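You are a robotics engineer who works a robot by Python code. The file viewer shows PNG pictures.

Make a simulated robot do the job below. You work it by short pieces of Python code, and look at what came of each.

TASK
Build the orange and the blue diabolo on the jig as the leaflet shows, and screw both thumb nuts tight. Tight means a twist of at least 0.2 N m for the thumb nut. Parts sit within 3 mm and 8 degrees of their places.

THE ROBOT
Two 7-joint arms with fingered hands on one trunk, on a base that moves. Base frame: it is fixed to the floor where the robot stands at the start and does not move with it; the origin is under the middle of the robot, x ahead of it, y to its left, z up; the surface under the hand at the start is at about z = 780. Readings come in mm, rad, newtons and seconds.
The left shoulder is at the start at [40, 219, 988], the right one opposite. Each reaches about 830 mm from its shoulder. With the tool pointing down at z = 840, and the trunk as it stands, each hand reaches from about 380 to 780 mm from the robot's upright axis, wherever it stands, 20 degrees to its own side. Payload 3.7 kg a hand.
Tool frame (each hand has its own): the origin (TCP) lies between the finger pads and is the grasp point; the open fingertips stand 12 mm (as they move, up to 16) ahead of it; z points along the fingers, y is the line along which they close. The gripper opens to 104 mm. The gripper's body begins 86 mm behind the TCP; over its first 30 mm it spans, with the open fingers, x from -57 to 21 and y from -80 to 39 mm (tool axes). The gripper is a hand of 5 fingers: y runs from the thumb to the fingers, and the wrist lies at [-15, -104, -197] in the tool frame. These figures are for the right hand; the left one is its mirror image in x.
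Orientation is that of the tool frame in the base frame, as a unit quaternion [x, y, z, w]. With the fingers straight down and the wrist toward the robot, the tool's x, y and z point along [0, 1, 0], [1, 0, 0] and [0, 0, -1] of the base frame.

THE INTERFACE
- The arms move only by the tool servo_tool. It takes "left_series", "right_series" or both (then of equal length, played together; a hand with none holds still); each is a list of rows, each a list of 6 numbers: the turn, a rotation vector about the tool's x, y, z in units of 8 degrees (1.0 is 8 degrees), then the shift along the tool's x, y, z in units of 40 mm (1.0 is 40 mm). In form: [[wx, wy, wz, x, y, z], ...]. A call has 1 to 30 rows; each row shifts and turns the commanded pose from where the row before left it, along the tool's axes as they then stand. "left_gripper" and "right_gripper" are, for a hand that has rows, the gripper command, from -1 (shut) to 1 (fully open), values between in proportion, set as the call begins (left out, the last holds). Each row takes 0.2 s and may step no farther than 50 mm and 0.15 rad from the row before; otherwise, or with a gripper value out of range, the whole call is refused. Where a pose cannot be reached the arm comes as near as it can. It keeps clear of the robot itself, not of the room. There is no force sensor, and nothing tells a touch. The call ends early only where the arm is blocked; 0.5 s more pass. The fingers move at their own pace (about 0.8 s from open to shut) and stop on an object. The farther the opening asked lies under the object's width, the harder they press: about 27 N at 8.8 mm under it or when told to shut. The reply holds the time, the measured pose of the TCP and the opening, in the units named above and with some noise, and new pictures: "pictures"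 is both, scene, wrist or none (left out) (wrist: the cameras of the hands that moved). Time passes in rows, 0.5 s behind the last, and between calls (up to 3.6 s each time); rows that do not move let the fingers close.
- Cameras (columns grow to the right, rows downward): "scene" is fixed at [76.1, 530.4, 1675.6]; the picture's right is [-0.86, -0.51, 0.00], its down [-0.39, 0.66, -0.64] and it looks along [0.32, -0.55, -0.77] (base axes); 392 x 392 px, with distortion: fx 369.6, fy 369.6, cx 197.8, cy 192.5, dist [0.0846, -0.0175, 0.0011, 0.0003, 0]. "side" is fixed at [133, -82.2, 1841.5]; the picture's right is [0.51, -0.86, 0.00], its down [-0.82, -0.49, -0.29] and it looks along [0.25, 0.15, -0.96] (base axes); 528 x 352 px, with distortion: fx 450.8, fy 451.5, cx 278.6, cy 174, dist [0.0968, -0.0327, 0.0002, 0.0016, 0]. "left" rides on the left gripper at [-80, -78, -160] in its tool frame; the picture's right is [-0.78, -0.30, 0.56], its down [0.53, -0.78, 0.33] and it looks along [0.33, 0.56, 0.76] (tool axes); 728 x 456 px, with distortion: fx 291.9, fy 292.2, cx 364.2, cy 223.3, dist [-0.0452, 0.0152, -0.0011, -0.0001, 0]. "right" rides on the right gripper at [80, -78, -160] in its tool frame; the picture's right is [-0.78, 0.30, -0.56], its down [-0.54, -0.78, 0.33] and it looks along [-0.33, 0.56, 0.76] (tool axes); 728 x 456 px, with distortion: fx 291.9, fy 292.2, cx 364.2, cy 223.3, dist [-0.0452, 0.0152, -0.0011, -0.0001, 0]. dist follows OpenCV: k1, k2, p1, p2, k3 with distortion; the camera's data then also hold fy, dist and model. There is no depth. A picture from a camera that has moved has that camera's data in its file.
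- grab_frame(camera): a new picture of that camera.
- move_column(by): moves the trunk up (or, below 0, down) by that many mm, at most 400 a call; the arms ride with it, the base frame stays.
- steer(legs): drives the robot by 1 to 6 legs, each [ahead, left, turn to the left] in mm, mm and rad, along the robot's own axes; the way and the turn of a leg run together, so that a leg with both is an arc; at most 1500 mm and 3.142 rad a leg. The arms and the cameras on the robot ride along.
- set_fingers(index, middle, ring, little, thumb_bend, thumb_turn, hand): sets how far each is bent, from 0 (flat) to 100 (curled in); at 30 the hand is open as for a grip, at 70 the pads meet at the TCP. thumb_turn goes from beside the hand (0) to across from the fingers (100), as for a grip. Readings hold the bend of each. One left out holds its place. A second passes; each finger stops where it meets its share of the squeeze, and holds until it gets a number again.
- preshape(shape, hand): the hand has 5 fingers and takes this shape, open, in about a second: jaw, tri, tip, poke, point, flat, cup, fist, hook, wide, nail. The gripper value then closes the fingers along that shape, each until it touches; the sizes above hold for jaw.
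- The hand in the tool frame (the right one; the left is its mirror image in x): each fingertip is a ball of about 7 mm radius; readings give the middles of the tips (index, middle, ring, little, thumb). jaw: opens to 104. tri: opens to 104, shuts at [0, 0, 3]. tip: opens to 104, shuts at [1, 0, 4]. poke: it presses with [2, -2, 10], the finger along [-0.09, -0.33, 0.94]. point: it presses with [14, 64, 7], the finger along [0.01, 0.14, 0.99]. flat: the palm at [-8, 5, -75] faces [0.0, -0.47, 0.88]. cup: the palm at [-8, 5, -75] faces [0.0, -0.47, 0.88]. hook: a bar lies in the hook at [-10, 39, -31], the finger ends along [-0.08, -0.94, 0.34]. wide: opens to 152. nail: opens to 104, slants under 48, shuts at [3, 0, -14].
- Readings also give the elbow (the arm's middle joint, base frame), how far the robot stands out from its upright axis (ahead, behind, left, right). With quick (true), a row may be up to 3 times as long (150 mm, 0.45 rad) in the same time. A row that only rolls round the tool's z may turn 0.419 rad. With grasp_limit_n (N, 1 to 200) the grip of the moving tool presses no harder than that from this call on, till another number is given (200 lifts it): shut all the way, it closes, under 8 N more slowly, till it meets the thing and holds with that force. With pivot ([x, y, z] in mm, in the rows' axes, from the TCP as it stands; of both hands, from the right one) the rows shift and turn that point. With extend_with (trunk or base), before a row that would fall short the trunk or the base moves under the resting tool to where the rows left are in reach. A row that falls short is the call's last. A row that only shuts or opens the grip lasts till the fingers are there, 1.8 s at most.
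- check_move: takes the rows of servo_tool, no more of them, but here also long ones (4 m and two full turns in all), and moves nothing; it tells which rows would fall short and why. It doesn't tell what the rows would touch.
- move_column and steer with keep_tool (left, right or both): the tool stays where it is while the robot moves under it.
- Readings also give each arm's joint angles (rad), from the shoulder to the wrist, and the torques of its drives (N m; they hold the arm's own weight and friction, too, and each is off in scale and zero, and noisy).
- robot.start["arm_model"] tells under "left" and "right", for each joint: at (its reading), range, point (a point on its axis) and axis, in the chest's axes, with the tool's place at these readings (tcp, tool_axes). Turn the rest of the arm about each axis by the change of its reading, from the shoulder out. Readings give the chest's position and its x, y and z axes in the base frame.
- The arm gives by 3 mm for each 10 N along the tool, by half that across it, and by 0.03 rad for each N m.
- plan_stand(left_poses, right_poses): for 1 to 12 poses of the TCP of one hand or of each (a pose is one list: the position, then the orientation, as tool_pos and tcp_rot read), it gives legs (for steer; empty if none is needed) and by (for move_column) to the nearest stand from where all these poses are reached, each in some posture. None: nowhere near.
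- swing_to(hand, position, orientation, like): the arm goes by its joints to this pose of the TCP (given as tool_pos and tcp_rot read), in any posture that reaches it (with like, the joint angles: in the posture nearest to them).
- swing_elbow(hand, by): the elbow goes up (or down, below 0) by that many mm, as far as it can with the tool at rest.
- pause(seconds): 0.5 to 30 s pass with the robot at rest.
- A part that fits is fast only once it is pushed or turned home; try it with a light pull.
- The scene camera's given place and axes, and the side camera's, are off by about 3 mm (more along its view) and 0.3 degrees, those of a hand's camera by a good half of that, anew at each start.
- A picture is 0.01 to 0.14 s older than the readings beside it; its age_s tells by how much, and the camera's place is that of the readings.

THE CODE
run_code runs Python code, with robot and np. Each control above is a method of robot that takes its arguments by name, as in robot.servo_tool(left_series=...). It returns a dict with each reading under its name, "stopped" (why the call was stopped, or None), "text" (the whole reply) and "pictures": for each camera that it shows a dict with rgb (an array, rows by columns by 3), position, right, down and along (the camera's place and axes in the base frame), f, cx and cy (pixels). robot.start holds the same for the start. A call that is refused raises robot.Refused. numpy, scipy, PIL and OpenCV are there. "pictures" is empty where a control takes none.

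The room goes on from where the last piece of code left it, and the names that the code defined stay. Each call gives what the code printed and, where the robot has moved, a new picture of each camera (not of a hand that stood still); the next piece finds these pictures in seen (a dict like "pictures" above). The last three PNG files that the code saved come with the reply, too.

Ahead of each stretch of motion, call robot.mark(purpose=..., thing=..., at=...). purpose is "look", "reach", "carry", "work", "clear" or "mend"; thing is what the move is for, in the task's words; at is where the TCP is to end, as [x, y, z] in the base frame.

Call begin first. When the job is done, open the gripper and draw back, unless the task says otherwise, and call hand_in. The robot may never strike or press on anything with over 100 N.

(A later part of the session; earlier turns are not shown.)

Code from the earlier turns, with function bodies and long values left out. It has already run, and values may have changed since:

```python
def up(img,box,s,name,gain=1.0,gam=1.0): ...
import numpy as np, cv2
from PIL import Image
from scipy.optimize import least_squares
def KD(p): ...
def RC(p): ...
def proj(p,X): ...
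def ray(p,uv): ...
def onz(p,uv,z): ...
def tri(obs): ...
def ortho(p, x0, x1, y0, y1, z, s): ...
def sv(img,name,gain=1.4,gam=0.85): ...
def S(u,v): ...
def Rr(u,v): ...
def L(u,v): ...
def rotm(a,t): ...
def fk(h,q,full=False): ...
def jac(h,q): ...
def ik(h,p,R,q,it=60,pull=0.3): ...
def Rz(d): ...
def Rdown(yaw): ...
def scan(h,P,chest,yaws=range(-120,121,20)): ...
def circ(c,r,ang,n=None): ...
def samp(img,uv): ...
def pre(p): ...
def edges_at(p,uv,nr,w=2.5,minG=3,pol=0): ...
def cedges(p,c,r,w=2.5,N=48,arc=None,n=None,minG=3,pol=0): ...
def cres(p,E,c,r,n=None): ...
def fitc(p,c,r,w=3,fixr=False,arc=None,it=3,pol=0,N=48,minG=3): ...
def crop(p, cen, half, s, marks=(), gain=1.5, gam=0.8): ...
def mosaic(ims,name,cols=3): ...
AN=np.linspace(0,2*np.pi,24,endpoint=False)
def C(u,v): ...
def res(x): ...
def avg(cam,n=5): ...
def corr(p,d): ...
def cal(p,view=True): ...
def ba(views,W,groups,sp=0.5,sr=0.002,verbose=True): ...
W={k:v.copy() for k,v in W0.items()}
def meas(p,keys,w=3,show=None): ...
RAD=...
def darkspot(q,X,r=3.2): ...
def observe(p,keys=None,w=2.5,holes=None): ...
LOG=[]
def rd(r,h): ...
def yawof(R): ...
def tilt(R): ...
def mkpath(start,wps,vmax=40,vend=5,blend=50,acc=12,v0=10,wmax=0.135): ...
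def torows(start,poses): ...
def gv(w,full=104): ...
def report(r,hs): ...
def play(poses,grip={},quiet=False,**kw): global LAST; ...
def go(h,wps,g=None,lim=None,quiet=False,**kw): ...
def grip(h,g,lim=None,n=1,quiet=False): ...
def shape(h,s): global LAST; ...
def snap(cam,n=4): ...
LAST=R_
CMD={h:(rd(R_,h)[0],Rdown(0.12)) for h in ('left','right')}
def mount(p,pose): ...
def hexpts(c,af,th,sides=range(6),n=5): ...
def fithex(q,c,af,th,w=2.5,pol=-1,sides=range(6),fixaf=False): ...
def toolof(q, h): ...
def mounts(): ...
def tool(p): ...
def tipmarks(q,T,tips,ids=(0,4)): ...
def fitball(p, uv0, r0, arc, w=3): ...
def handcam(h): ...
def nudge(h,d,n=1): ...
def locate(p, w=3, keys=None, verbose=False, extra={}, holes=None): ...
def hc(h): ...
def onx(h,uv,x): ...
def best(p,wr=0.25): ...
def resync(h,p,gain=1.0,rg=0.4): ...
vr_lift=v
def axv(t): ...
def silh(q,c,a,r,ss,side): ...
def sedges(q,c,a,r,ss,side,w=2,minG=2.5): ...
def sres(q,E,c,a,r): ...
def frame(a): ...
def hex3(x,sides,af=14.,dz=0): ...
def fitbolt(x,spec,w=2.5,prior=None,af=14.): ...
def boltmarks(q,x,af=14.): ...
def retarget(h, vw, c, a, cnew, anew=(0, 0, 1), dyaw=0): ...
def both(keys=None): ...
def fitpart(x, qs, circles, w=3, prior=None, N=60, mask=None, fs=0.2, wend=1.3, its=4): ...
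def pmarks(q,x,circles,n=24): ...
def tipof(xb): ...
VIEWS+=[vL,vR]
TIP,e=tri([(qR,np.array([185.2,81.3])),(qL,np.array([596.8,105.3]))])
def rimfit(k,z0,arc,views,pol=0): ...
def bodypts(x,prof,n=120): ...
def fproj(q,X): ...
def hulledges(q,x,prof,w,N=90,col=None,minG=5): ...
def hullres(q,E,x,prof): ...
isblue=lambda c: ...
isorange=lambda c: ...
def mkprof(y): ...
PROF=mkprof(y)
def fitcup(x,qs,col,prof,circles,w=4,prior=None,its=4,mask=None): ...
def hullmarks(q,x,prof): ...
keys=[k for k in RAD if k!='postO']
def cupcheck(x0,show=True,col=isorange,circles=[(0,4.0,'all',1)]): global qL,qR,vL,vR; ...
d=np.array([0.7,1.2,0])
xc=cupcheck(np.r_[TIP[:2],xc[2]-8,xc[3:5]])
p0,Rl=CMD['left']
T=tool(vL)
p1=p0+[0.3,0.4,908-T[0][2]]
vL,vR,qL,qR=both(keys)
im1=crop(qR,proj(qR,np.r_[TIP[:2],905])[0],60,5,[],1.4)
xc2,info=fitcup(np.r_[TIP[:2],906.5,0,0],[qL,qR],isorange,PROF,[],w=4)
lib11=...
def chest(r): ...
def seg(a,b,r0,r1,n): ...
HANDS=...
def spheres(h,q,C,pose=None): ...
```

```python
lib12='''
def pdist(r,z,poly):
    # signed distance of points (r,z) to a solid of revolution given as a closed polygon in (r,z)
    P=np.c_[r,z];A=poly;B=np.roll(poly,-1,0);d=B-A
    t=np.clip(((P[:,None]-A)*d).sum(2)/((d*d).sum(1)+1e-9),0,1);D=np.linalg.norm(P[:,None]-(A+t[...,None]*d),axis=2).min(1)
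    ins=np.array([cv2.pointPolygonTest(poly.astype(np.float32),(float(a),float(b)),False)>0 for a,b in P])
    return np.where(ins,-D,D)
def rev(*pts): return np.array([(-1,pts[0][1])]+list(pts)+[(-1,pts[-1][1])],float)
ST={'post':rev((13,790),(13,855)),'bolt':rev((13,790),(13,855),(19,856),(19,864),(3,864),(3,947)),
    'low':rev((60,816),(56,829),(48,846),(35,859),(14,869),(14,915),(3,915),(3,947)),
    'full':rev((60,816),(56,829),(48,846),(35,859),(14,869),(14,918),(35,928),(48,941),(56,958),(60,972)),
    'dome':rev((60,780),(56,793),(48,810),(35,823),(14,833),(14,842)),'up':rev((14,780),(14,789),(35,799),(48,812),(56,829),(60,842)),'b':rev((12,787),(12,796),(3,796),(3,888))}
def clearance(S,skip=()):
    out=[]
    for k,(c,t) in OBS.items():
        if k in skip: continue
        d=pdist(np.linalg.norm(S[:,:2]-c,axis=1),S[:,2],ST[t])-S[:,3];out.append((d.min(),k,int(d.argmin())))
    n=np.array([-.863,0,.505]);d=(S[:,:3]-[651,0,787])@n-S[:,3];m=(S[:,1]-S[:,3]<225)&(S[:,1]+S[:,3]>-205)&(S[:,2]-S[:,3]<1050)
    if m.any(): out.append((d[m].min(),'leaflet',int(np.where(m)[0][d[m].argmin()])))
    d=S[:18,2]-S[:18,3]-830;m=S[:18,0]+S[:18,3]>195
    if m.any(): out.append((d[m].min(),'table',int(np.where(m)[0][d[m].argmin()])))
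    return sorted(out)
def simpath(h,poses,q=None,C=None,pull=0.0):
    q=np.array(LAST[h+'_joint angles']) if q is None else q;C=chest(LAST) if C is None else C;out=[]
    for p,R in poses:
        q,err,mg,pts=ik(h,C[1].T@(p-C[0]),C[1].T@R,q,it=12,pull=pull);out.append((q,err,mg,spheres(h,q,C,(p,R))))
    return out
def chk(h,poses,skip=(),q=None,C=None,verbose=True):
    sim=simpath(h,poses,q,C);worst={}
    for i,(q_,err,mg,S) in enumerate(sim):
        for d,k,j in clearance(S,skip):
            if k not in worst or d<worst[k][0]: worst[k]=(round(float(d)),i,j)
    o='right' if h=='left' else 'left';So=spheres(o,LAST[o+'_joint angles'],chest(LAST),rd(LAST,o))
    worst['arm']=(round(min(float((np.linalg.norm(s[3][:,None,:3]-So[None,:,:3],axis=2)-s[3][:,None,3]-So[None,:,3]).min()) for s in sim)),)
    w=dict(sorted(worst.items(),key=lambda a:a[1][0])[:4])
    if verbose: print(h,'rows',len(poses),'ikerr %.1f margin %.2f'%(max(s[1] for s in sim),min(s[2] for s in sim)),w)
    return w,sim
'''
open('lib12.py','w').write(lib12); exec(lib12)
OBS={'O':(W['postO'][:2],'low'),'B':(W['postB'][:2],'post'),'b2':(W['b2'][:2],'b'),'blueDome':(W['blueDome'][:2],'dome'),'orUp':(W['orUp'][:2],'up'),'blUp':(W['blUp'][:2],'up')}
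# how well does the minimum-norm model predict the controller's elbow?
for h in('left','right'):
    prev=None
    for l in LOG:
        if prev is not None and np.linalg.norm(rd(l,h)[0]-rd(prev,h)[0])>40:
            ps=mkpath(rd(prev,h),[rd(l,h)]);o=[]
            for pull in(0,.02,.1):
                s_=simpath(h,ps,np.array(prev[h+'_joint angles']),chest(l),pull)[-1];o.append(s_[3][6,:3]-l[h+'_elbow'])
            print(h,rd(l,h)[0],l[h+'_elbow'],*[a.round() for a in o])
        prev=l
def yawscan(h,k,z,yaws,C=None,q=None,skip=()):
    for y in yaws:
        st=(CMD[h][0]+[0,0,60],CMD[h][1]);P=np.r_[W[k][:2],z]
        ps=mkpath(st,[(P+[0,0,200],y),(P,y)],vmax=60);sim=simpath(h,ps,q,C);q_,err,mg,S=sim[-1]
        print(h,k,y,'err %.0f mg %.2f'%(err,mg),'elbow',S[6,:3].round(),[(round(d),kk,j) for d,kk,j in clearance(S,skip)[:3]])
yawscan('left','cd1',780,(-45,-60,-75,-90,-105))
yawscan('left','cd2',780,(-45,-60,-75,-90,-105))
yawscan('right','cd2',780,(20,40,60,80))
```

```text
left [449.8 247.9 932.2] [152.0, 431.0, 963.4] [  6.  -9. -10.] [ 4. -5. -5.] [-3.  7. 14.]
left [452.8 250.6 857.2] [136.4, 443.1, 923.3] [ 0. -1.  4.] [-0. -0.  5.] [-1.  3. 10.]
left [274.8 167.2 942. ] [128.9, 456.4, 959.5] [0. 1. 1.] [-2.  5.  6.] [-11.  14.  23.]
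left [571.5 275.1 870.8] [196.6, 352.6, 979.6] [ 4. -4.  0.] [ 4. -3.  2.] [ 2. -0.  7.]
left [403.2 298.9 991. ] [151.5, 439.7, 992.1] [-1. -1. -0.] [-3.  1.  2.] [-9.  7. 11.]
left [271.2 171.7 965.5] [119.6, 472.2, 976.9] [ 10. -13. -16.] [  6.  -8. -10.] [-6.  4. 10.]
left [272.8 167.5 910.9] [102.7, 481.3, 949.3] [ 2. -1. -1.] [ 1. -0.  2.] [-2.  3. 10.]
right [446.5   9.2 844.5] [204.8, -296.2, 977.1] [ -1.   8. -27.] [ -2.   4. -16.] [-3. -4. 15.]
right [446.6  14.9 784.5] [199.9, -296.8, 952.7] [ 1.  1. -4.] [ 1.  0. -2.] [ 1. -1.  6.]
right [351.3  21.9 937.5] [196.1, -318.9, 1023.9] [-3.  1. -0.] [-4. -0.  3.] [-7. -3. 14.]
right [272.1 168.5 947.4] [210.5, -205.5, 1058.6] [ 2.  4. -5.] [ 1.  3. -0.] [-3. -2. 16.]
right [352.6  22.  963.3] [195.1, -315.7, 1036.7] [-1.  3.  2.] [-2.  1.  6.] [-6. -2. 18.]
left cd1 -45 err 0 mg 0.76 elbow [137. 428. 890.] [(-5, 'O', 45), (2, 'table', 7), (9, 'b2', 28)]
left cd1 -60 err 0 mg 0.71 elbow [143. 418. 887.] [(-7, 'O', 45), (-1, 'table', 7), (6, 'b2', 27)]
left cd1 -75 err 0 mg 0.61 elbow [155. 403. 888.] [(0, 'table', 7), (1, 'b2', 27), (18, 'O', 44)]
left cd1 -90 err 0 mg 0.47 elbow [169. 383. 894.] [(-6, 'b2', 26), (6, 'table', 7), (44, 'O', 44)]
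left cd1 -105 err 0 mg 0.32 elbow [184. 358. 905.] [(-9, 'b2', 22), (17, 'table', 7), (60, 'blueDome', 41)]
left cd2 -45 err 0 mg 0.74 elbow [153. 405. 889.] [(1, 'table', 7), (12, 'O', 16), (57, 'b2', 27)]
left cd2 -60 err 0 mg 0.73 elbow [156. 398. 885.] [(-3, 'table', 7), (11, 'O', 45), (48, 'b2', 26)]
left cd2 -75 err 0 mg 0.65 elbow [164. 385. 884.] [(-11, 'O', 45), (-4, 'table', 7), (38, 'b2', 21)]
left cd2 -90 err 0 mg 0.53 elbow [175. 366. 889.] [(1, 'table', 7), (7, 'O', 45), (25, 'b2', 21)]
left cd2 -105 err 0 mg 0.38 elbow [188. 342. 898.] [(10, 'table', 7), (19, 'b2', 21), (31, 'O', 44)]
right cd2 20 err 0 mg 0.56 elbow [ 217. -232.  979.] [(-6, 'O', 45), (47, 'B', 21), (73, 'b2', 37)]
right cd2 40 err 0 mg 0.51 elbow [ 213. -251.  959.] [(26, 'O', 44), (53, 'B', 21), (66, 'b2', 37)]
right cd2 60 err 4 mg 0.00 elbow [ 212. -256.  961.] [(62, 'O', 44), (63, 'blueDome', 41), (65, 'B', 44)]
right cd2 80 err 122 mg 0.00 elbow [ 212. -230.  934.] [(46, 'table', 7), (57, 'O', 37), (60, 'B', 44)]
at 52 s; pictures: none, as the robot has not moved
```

```python
src=open('lib12.py').read().replace("pull=0.0)","pull=0.02)");open('lib12.py','w').write(src);exec(src)
p0,Rl=CMD['left']
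LW=([350,325,980],-42)
pl=[(p0,Rl)]*2+mkpath((p0,Rl),[(p0+[0,0,82],Rl,20),LW],vmax=35)
resync('right',vR,0.7,0.3)
P=np.r_[W['cd2'][:2],812]-Rdown(46)@[1.5,0.5,0]
pr=mkpath(CMD['right'],[(P+[3,-6,70],46,30),(P,46)],vmax=30,vend=3)
pr=[CMD['right']]*5+pr
chk('left',pl[6:]);chk('right',pr)
robot.mark(purpose='clear',thing='orange cup on the bolt',at=LW[0])
play({'left':pl[:5]},{'left':gv(46)},quiet=True) if False else None
play({'left':pl},{'left':gv(46)})
robot.mark(purpose='reach',thing='domed brass cone for the orange diabolo',at=[388,100,781])
play({'right':pr[5:]},{'right':gv(40)})
vL,vR,qL,qR=both(keys);print(list(vL['obs']),list(vR['obs']))
xc2,info=fitcup(np.r_[TIP[:2],878,0,0],[qL],isorange,PROF,[(0,14,'all',0)],w=4,prior=(np.r_[TIP[:2],878,0,0],[.3,.3,9,5,5]));print(xc2,info)
T=tool(vR);print(T[0],T[1].T@(W['cd2']-T[0]))
mosaic([crop(qL,proj(qL,np.r_[TIP[:2],885])[0],80,5,hullmarks(qL,xc2,PROF)+[proj(qL,TIP)],1.4),crop(qR,(355,275),60,6.66,tipmarks(qR,T,vR['tips'])+[proj(qR,circ(W['cd2'],14,AN))],1.8)],'a.png')
```

```text
left rows 6 ikerr 0.0 margin 0.33 {'O': (93, 0, 43), 'arm': (128,), 'table': (167, 3, 9), 'b2': (168, 2, 43)}
right rows 14 ikerr 0.0 margin 0.20 {'arm': (8,), 'O': (48, 13, 44), 'B': (61, 13, 40), 'b2': (67, 13, 37)}
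left pos [353.  325.5 981.2] yaw -41.9 tilt [ 0.04 -0.36] err [3.  0.5 1.2] w 45.9 q [ 1.45  0.99 -0.7   1.58  1.61 -1.69 -0.15]
   tips [[-0.5, 30.4, 4.4], [9.0, -3.6, -47.1], [24.3, -7.1, -55.6], [35.3, -8.4, -62.8], [-0.4, -32.2, 2.9]] bend [51.0, 93.0, 95.0, 96.0, 52.0, 100.0]
right pos [389.3  97.4 809.6] yaw 46.2 tilt [-0.19 -0.17] err [-0.59 -1.49 -2.4 ] w 41.1 q [ 1.5   0.24 -1.4   1.49 -1.94  1.14 -2.67]
   tips [[2.4, 27.9, -13.7], [-9.0, -4.1, -47.5], [-24.9, -7.0, -56.0], [-36.8, -8.5, -62.0], [1.9, -27.7, -15.0]] bend [64.0, 93.0, 95.0, 97.0, 43.0, 100.0]
['cf1', 'sw1', 'sw2', 'ringB', 'blueDome', 'cd1', 'cd2', 'nut1', 'nut2'] ['sw2', 'cd2', 'nut1']
[272.   171.12 879.22  -0.18   0.34] [(88, 0.0, 0.09), (0, 14, (21, 0.09, 0.2))]
[389.42  98.15 811.93] [ 1.69  1.47 18.57]
at 58 s; pictures: scene, right, left, side, a.png
```

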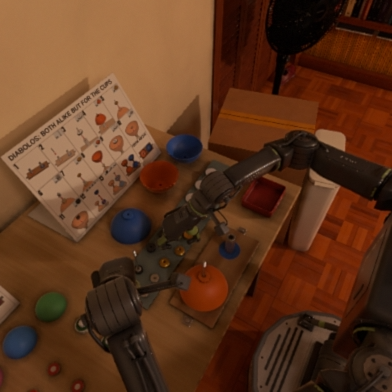

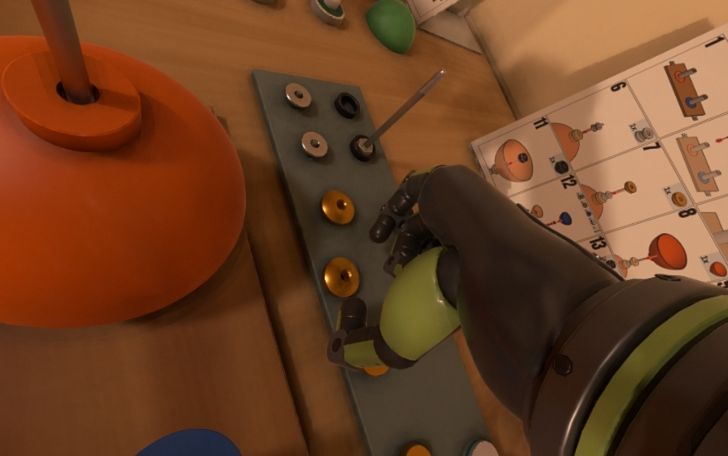

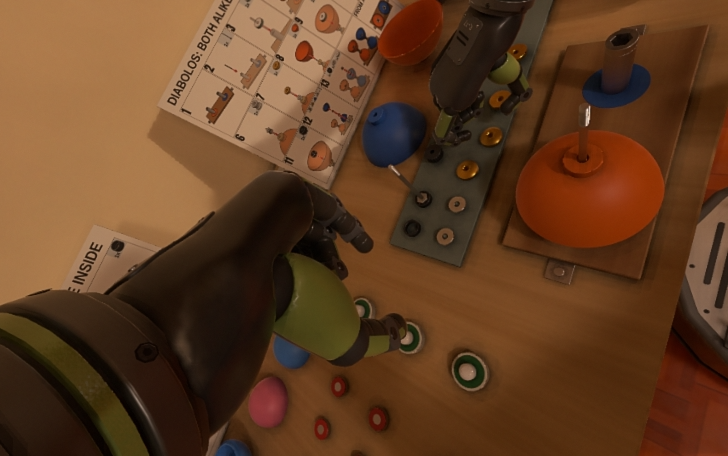

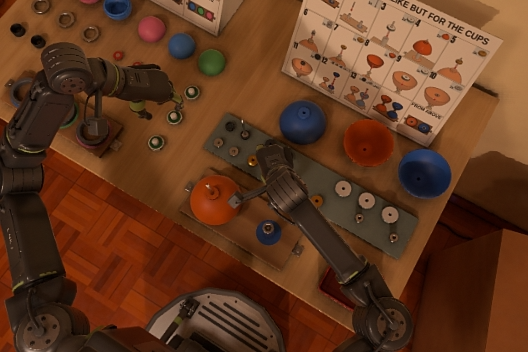

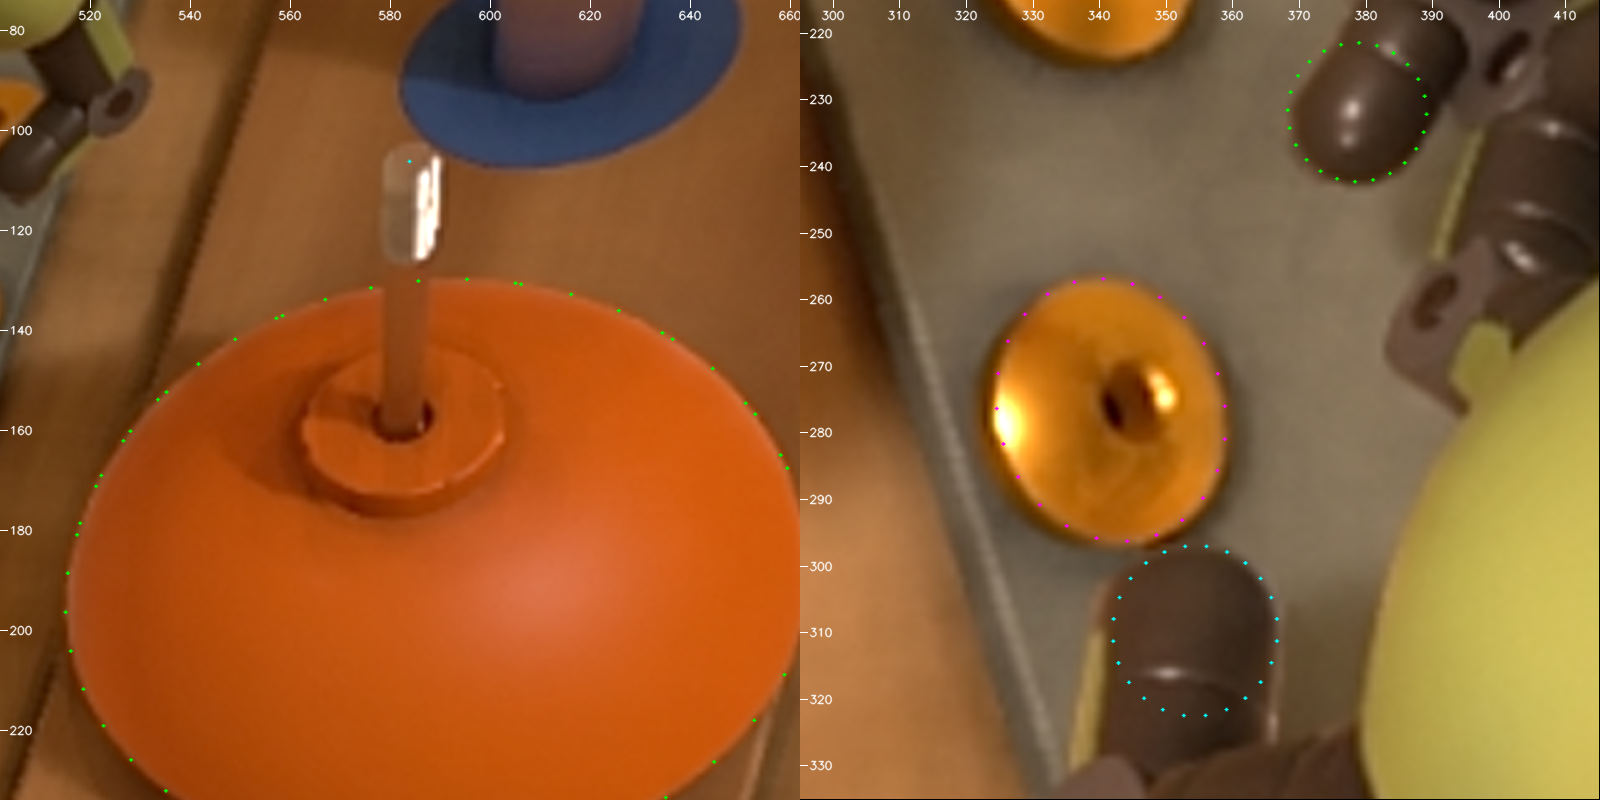

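```python
W['bossO']=xc2[:3].copy()
resync('right',vR,0.8,0.3)
P=np.r_[W['cd2'][:2],780]-CMD['right'][1]@[2.2,0.8,0]
go('right',[(P,46)],vmax=12,vend=2.5)
vR=snap('right');locate(vR,keys=keys,verbose=True);qR=cal(vR);vL=snap('left');locate(vL,keys=keys);qL=cal(vL)
T=tool(vR);print(T[0],T[1].T@(W['cd2']-T[0]))
mosaic([crop(qL,proj(qL,W['cd2'])[0],40,10,[],1.8),crop(qR,(365,275),60,6.66,tipmarks(qR,T,vR['tips'])+[proj(qR,circ(W['cd2'],14,AN))],1.8)],'a.png')
```

```text
right pos [390.8  99.7 780.8] yaw 45.6 tilt [0.3  0.13] err [0.61 1.51 0.8 ] w 41.1 q [ 1.45  0.24 -1.43  1.49 -2.    1.09 -2.64]
   tips [[2.2, 28.0, -14.1], [-9.0, -4.1, -47.5], [-24.9, -7.0, -56.0], [-36.8, -8.5, -62.0], [1.9, -27.7, -15.0]] bend [65.0, 93.0, 95.0, 97.0, 43.0, 100.0]
locate right [ 0.14  0.47 -0.06 -1.85  0.7   1.03] {'blueDome': 0.02, 'cd2': 0.0}
[391.18  99.67 781.42] [  1.85  -0.92 -11.93]
at 59 s; pictures: scene, right, side, a.png
```

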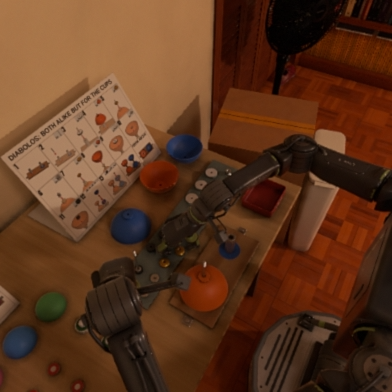

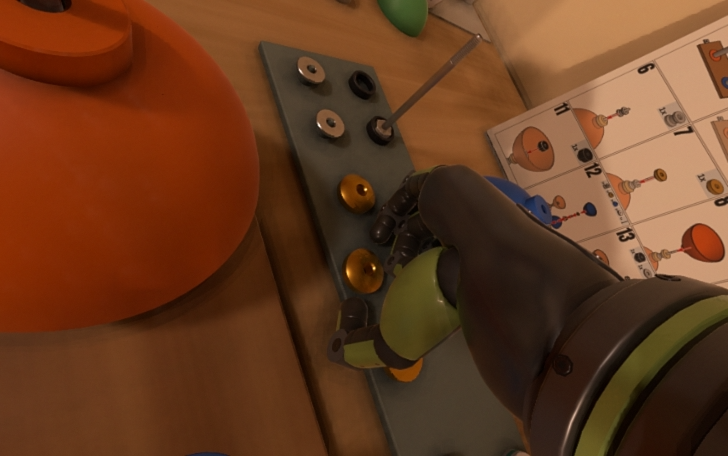

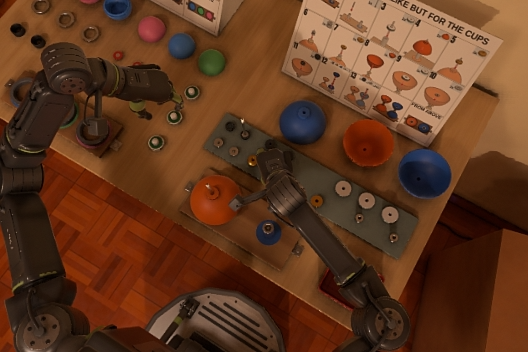

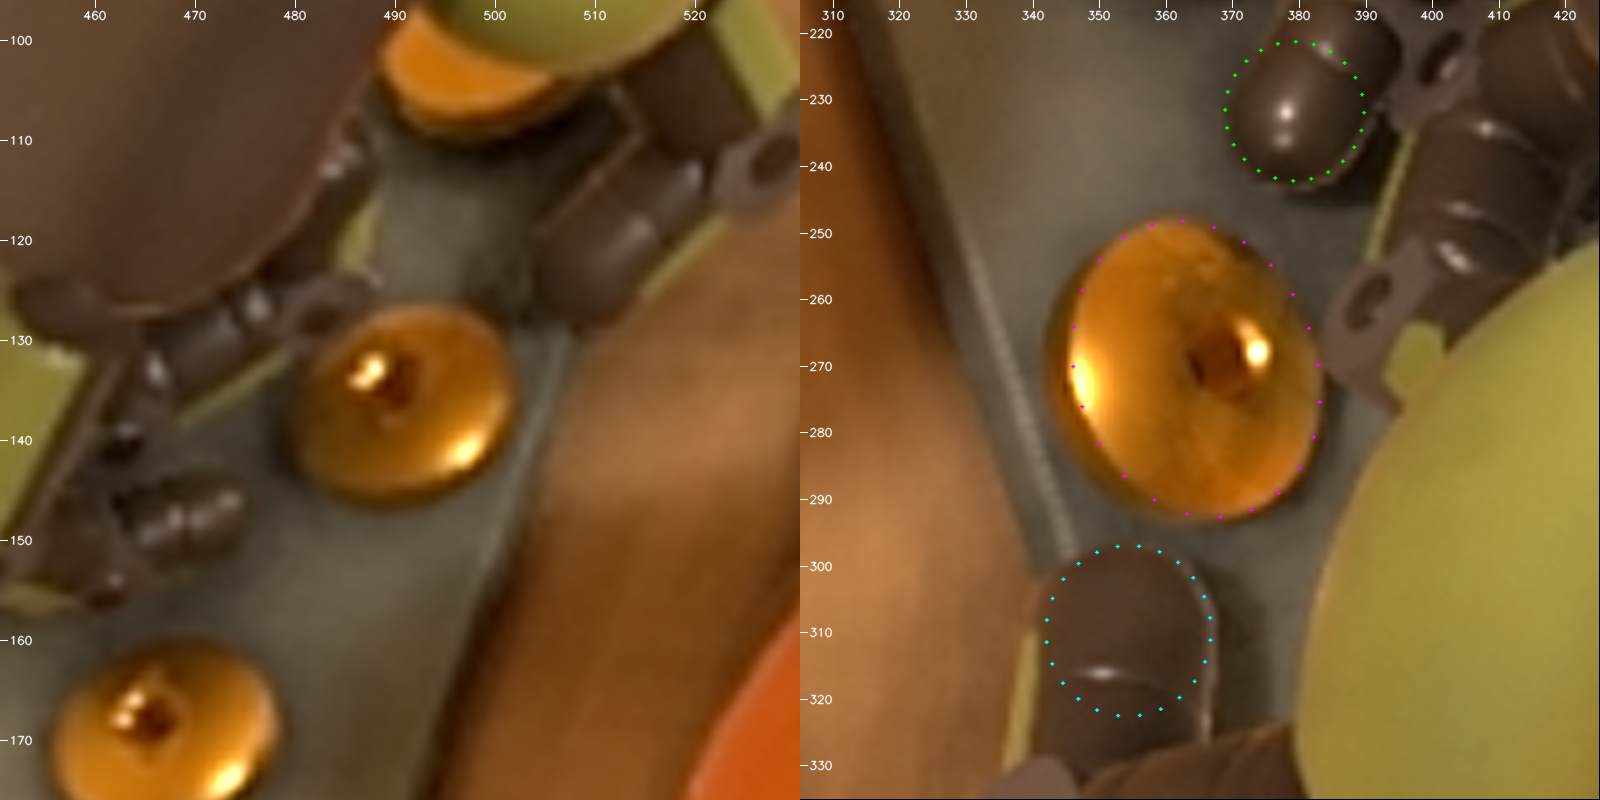

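```python
p0,Rr_=CMD['right'];p1=p0+Rr_@[0,-0.6,2.0]
play({'right':[(p1,Rr_)]*6},{'right':-1},grasp_limit_n=5)
vg=snap('right');locate(vg,keys=[k for k in keys if k!='cd2']);qg=cal(vg)
robot.mark(purpose='carry',thing='domed brass cone onto the orange bolt',at=[272,170,915])
play({'right':[(p1+[0,0,z],Rr_) for z in (5,13,21,29)]})
del RAD['cd2'];keys=[k for k in RAD if k!='postO']
vL,vR,qL,qR=both(keys)
mosaic([crop(qg,(365,275),45,6.66,[],1.8),crop(qR,(365,275),45,6.66,[],1.8),crop(qL,proj(qL,W['cd2']+[0,0,25])[0],30,10,[],1.8)],'a.png')
```

```text
right pos [390.   99.4 779.9] yaw 45.6 tilt [0.3  0.13] err [0.23 1.64 1.9 ] w 23.2 q [ 1.45  0.24 -1.43  1.49 -2.    1.09 -2.64]
   tips [[3.8, 18.8, -13.5], [-9.0, -4.1, -50.8], [-25.6, -6.7, -59.5], [-35.6, -7.9, -64.3], [2.8, -19.6, -14.7]] bend [72.0, 96.0, 97.0, 99.0, 50.0, 100.0]
right pos [389.2  97.1 807.1] yaw 45.6 tilt [0.26 0.02] err [-0.57 -0.66  0.1 ] w 22.2 q [ 1.49  0.24 -1.4   1.5  -1.95  1.13 -2.65]
   tips [[3.8, 18.8, -13.5], [-8.3, -3.6, -56.6], [-25.2, -5.8, -63.1], [-35.9, -5.7, -67.9], [2.8, -19.6, -14.7]] bend [72.0, 99.0, 100.0, 100.0, 50.0, 100.0]
at 62 s; pictures: scene, right, side, a.png
```

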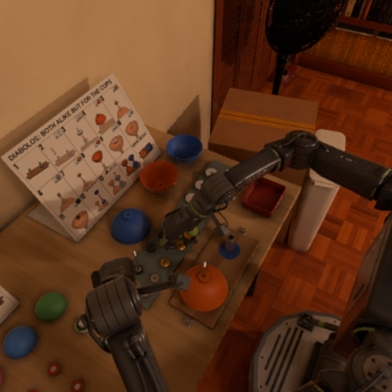

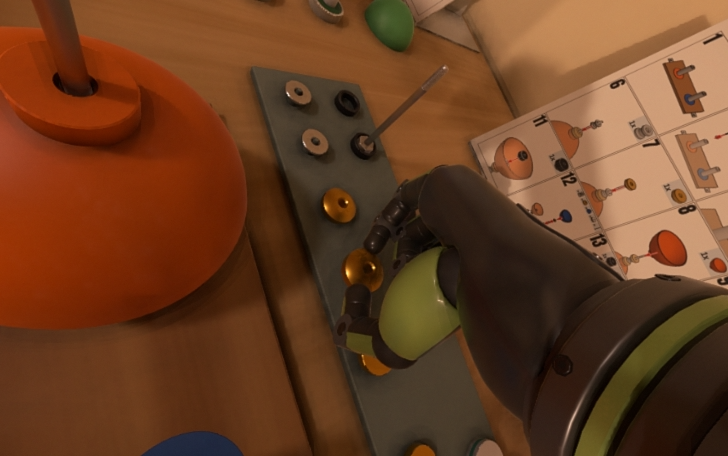

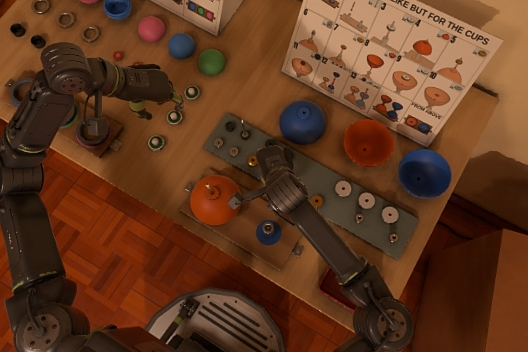

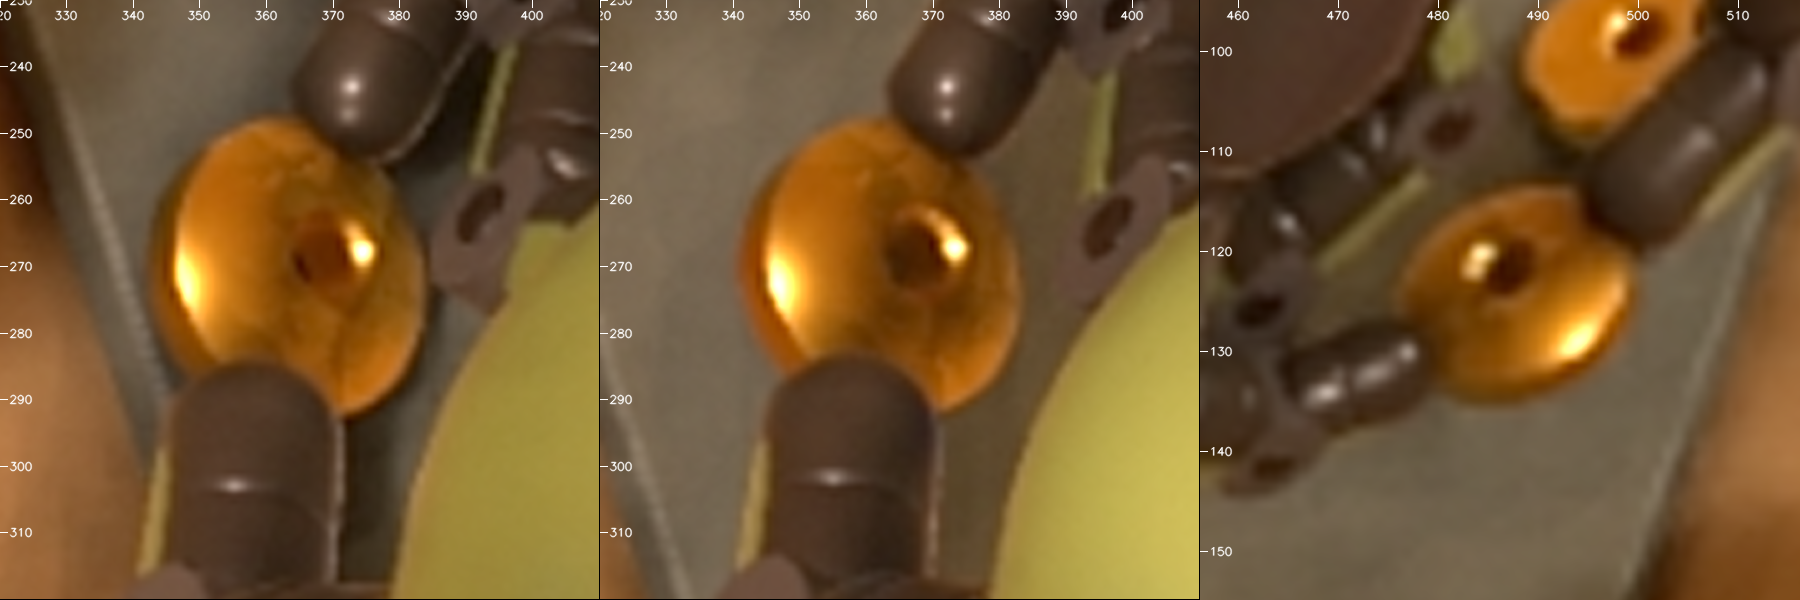

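```python
def calib_circle(k,dz,r,pol,views,arc=None):
    for it in range(3):
        Es=[]
        for p in views:
            q=cal(p)
            if not 80<(W[k]-q['position'])@q['along']<330: continue
            d=q['position']-W[k];az=np.degrees(np.arctan2(d[1],d[0]))
            E=cedges(q,W[k]+[0,0,dz],r,1.8,24,None if arc is None else (az+arc[0],az+arc[1]),None,3,pol)
            if len(E[0])>6: Es.append((q,E))
        o=least_squares(lambda y:np.concatenate([cres(q,E,W[k]+[0,0,y[0]],y[1]) for q,E in Es]),[dz,r],loss='cauchy',f_scale=.25);dz,r=o.x
    return np.round([dz,r,np.median(abs(o.fun)),len(Es)],2)
vv=[VIEWS[6],VIEWS[7],VIEWS[9],vr_lift]
print('cd hole',calib_circle('cd1',4.5,4.2,1,vv),'rim',calib_circle('cd1',0,14,-1,vv),'cf hole',calib_circle('cf1',0,4.2,1,vv),W['cd1'],W['cf1'])
CONE=[(0,14,'all',-1),(4.4,4.2,'all',1)]
T=tool(vR);c=T[0]+T[1]@[2.4,-0.5,-11.6]
xk,info=fitpart(np.r_[c,0,0],[qR,qL],CONE,w=2.5,prior=(np.r_[c,0,0],[3,3,3,4,4]));print(xk,info,T[1].T@(xk[:3]-T[0]))
a=axv(xk[3:5]*0.5);resync('right',vR,0.6,0.0)
p1,R1=retarget('right',vR,xk[:3]-5.4*a,a,TIP+[0,0,5],dyaw=4)
p0=CMD['right'][0]
ps=mkpath(CMD['right'],[(np.r_[p0[:2]+[0,-4],985],CMD['right'][1],50),(np.r_[p1[:2],975],R1,18),(p1,R1)],vmax=36,vend=3)
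w_,sim=chk('right',ps)
play({'right':ps})
vL,vR,qL,qR=both(keys)
def partcheck(x0,model,hb,w=3.5,half=32,prior=[3,3,2,4,4],views=None,**kw):
    xk,info=fitpart(x0,views or [qR,qL],model,w=w,prior=(x0,prior),**kw);b=xk[:3]-hb*axv(xk[3:5]);print(xk,info,'\nbottom',b,'tip',TIP,'off',b-TIP)
    mosaic([crop(q,proj(q,xk[:3]-[0,0,8])[0],half,320/half,pmarks(q,xk,model)+[proj(q,[TIP-[0,0,z] for z in range(0,60,6)])],1.5) for q in (qR,qL)],'a.png')
    return xk,b
xk,b=partcheck(np.r_[TIP+[0,0,10.4],0,0],CONE,5.4,w=4.5)
```

```text
cd hole [4.25 4.19 0.3  4.  ] rim [ 0.14 13.99  0.2   4.  ] cf hole [-0.99  3.57  0.21  4.  ] [405.11 151.76 793.31] [393.04  44.67 797.33]
[387.66  98.6  819.11  -2.1    2.21] [(0, 0, 14, 44, -0.0, 0.11), (0, 4.4, 4.2, 8, -0.4, 0.44), (1, 0, 14, 49, -0.1, 0.3), (1, 4.4, 4.2, 19, 0.4, 0.4)] [  1.63  -0.28 -11.06]
right rows 12 ikerr 0.0 margin 0.25 {'O': (30, 11, 43), 'B': (61, 0, 40), 'b2': (69, 0, 37), 'table': (86, 0, 7)}
right pos [273.7 171.5 943.2] yaw 49.5 tilt [-0.97  1.34] err [-0.27  1.21 -1.27] w 22.2 q [ 1.75  0.07 -1.27  1.63 -1.78  1.36 -2.4 ]
   tips [[3.8, 18.8, -13.5], [-8.3, -3.6, -56.6], [-25.2, -5.8, -63.1], [-35.9, -5.7, -67.9], [2.8, -19.6, -14.7]] bend [72.0, 99.0, 100.0, 100.0, 50.0, 100.0]
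[273.57 170.63 954.71  -2.45   0.23] [(0, 0, 14, 22, 0.37, 0.45), (0, 4.4, 4.2, 8, 0.18, 0.6), (1, 0, 14, 38, -0.01, 0.08), (1, 4.4, 4.2, 17, 0.19, 0.6)] 
bottom [273.8  170.61 949.32] tip [272.45 170.87 945.59] off [ 1.36 -0.26  3.73]
at 65 s; pictures: scene, right, side, a.png
```

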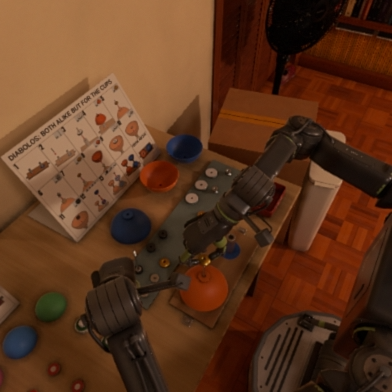

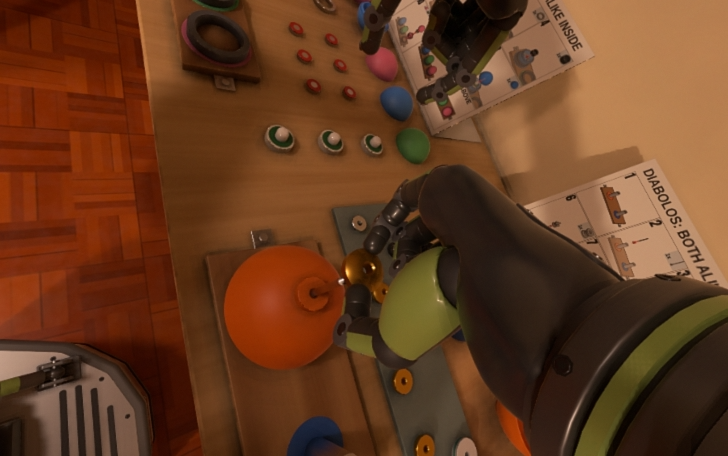

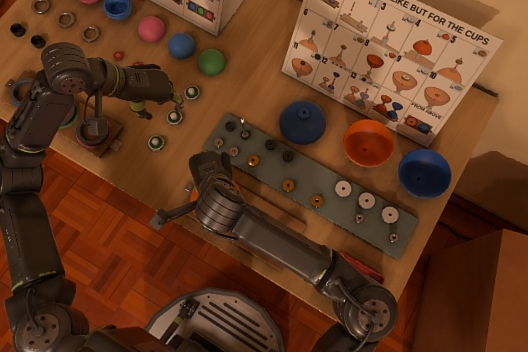

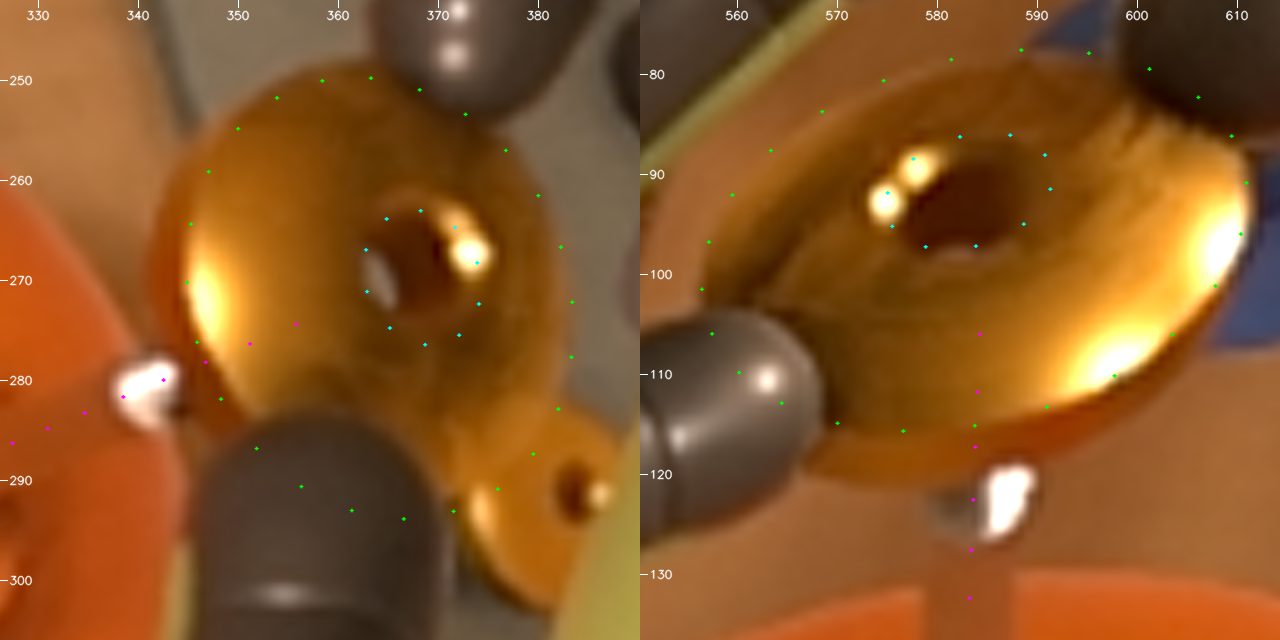

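```python
def descend(h,d,zs):
    p0,R=CMD[h];d=np.r_[d,0]
    return play({h:[(p0+d+[0,0,-z],R) for z in zs]})
descend('right',[-1.1,-0.5],(0.5,2.5,5,8,11.5,15))
vL,vR,qL,qR=both(keys)
xk,b=partcheck(np.r_[TIP[:2],xk[2]-15,xk[3:5]],CONE[:1],5.4,w=3)
```

```text
right pos [272.8 170.  927.8] yaw 49.5 tilt [-1.12  1.27] err [-0.07  0.21 -1.67] w 21.8 q [ 1.72  0.08 -1.29  1.66 -1.81  1.34 -2.38]
   tips [[3.8, 18.8, -13.5], [-8.3, -3.6, -56.6], [-25.2, -5.8, -63.1], [-35.9, -5.7, -67.9], [2.8, -19.6, -14.7]] bend [72.0, 99.0, 100.0, 100.0, 50.0, 100.0]
[272.62 171.54 938.44  -0.43  -4.37] [(0, 0, 14, 26, 0.01, 0.31), (1, 0, 14, 25, 0.09, 0.23)] 
bottom [272.66 171.96 933.06] tip [272.45 170.87 945.59] off [  0.22   1.09 -12.53]
at 66 s; pictures: scene, right, side, a.png
```

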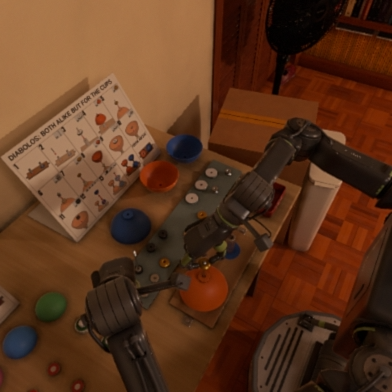

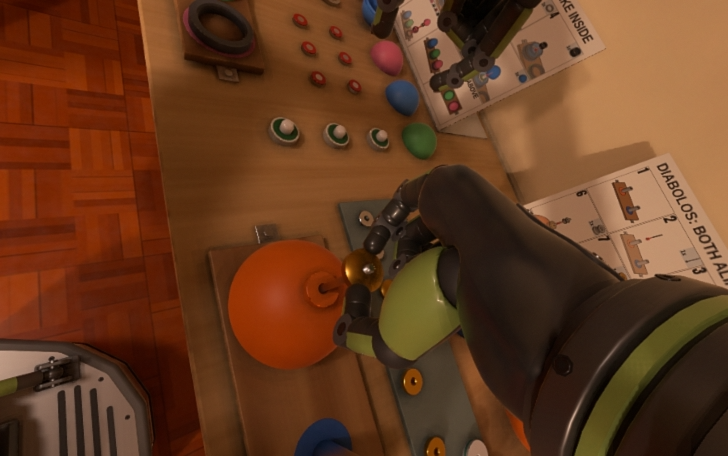

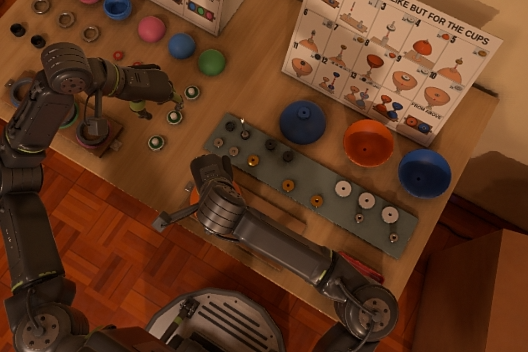

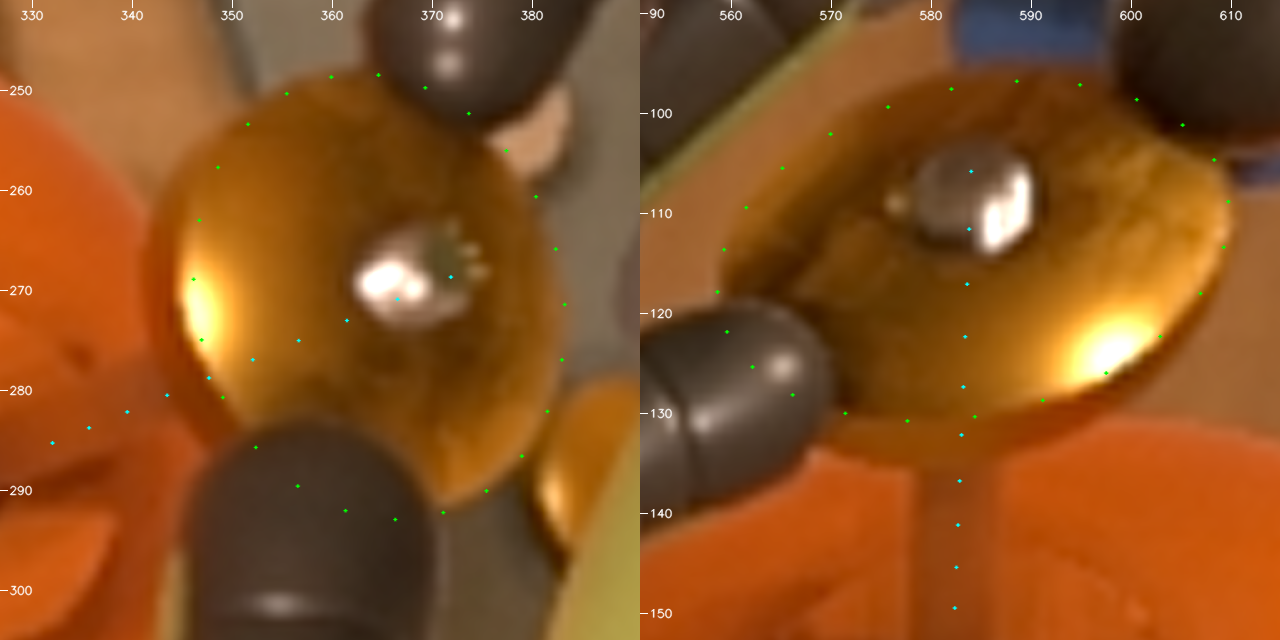

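```python
def release_to(h,zrel,gw,wps,dxy=(0,0),skip=(),up=62,vmax=38):
    # slide the threaded part down to TCP height zrel, open, rise clear of the bolt and go on through wps
    v_=vR if h=='right' else vL
    p0,R=CMD[h];p1=p0+np.r_[dxy,zrel-tool(v_)[0][2]]
    down=mkpath((p0,R),[(p1,R)],vmax=10,v0=5,vend=5) if abs(p1[2]-p0[2])>1 else []
    ps=[(p1,R)]*2+mkpath((p1,R),[(p1+[0,0,up],R,15)]+wps,vmax=vmax,vend=3)
    return down,ps
P=np.r_[W['sp1'][:2],818]-Rdown(28)@[2.8,0.3,0]
down,ps=release_to('right',908,44,[(P+[-25,60,150],32,70),(P+[0,0,45],28,25),(P,28)],dxy=(0,-0.6))
w_,sim=chk('right',ps[4:],q=simpath('right',down+ps[:4])[-1][0]);print(sim[-1][0],[p[0].round() for p in ps])
```

```text
right rows 14 ikerr 0.0 margin 0.30 {'O': (58, 0, 43), 'blUp': (59, 13, 41), 'orUp': (78, 13, 37), 'table': (96, 13, 8)}
[ 1.48  0.82 -1.36  1.74 -1.88  1.13 -2.69] [array([273., 169., 910.]), array([273., 169., 910.]), array([273., 169., 926.]), array([273., 169., 953.]), array([283., 147., 971.]), array([298., 112., 971.]), array([314.,  78., 970.]), array([329.,  43., 970.]), array([345.,   9., 969.]), array([360., -26., 969.]), array([375., -60., 961.]), array([389., -90., 943.]), array([ 398., -112.,  914.]), array([ 405., -129.,  884.]), array([ 409., -139.,  859.]), array([ 410., -141.,  838.]), array([ 410., -141.,  825.]), array([ 410., -141.,  818.])]
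at 66 s; pictures: none, as the robot has not moved
```

```python
play({'right':down},quiet=True)
robot.mark(purpose='clear',thing='domed brass cone on the bolt',at=[273,169,965])
play({'right':ps[:2]},{'right':gv(42)},quiet=True) if False else None
robot.mark(purpose='reach',thing='spacer for the orange diabolo',at=[410,-140,784])
play({'right':ps},{'right':gv(40)})
vL,vR,qL,qR=both(keys);print(list(vL['obs']),list(vR['obs']))
T=tool(vR);f=fitc(qR,W['sp1'],9,2);print(T[0],f,T[1].T@(f[0]-T[0]))
mosaic([crop(qL,proj(qL,np.r_[TIP[:2],905])[0],45,8,[proj(qL,TIP),proj(qL,circ(W['bossO']+[0,0,5.4],14,AN))],1.4),crop(qR,(355,275),60,6,tipmarks(qR,T,vR['tips'])+[proj(qR,circ(W['sp1'],9,AN))],1.8)],'a.png')
```

```text
right pos [ 410.1 -139.9  816.9] yaw 27.9 tilt [0.1  0.61] err [-0.2   1.47 -1.1 ] w 40.6 q [ 1.43  0.82 -1.29  1.75 -1.91  1.16 -2.69]
   tips [[2.1, 26.9, -14.5], [-8.8, -4.5, -47.3], [-24.9, -7.0, -55.6], [-36.4, -8.2, -62.5], [0.8, -28.4, -14.6]] bend [64.0, 93.0, 95.0, 97.0, 43.0, 100.0]
['w2', 'cf1', 'sw1', 'sw2', 'ringB', 'blueDome', 'nut1', 'nut2'] ['w2', 'sp1', 'sp2', 'nut2']
[ 410.31 -140.22  816.73] (array([ 409.08, -138.81,  801.79]), np.float64(9.06050252628264), np.float64(0.09916052802223639), 47) [ 1.68 -0.51 14.96]
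at 72 s; pictures: scene, right, side, a.png
```

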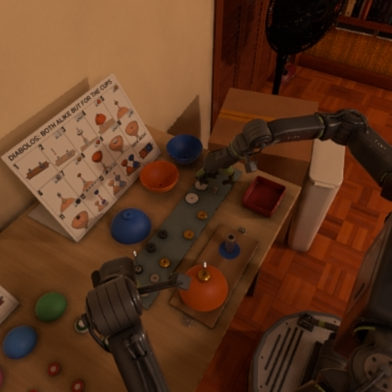

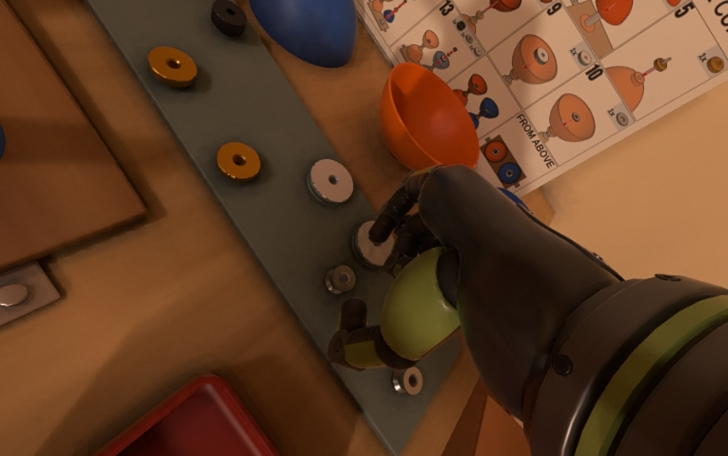

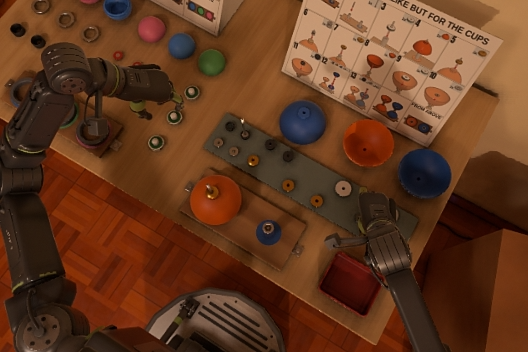

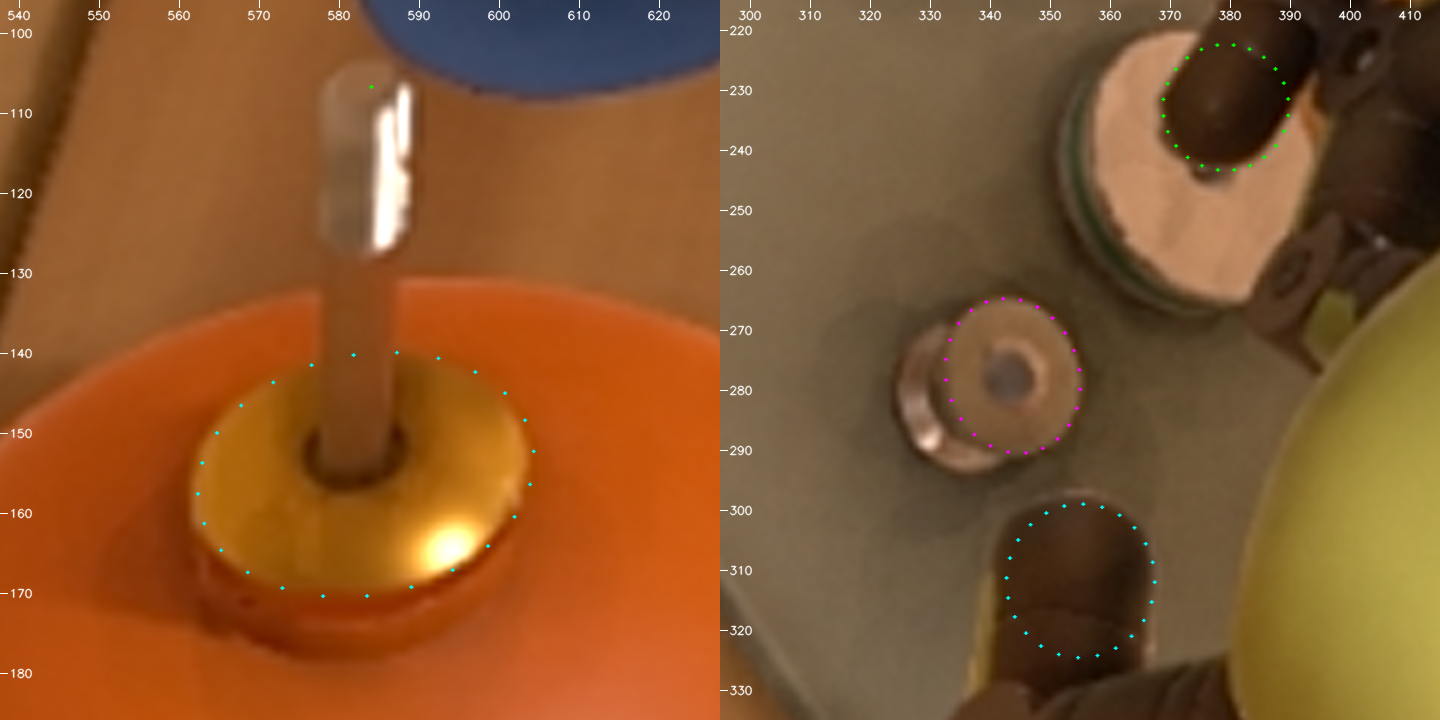

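```python
def pick_down(h,v_,c,ztcp,intool,gw=None,gain=0.8,**kw):
    resync(h,v_,gain,0.3);R=Rdown(yawof(CMD[h][1]))
    P=np.r_[c[:2],ztcp]-R@np.r_[intool,0]
    return go(h,[(P+[0,0,min(15,0.5*(CMD[h][0][2]-ztcp))],R,8),(P,R)],g=None if gw is None else gv(gw),vmax=12,vend=2.5,**kw)
pick_down('right',vR,f[0],782,[3.3,-0.2],28)
vR=snap('right');locate(vR,keys=keys,verbose=True);qR=cal(vR);T=tool(vR);f=fitc(qR,W['sp1'],9,2,fixr=True,arc=(120,300));print(T[0],f,T[1].T@(f[0]-T[0]))
mosaic([crop(qR,(365,275),50,7,tipmarks(qR,T,vR['tips'])+[proj(qR,circ(f[0],9,AN))],1.8)],'a.png')
```

```text
right pos [ 411.5 -141.2  785. ] yaw 28.2 tilt [0.84 0.3 ] err [0.7  0.43 3.  ] w 28.2 q [ 1.37  0.83 -1.31  1.75 -1.97  1.09 -2.68]
   tips [[3.4, 18.6, -15.1], [-8.7, -3.9, -50.0], [-25.3, -6.7, -57.1], [-36.1, -7.9, -64.0], [2.1, -21.0, -16.4]] bend [72.0, 95.0, 97.0, 98.0, 50.0, 100.0]
locate right [-0.04  0.    1.3   0.   -0.87 -0.46] {'w2': 0.06, 'sp1': 0.32, 'sp2': 0.13}
[ 412.01 -140.64  785.08] (array([ 409.02, -138.81,  801.79]), 9, np.float64(0.23909987074205474), 36) [  2.99  -1.52 -16.74]
at 74 s; pictures: scene, right, side, a.png
```

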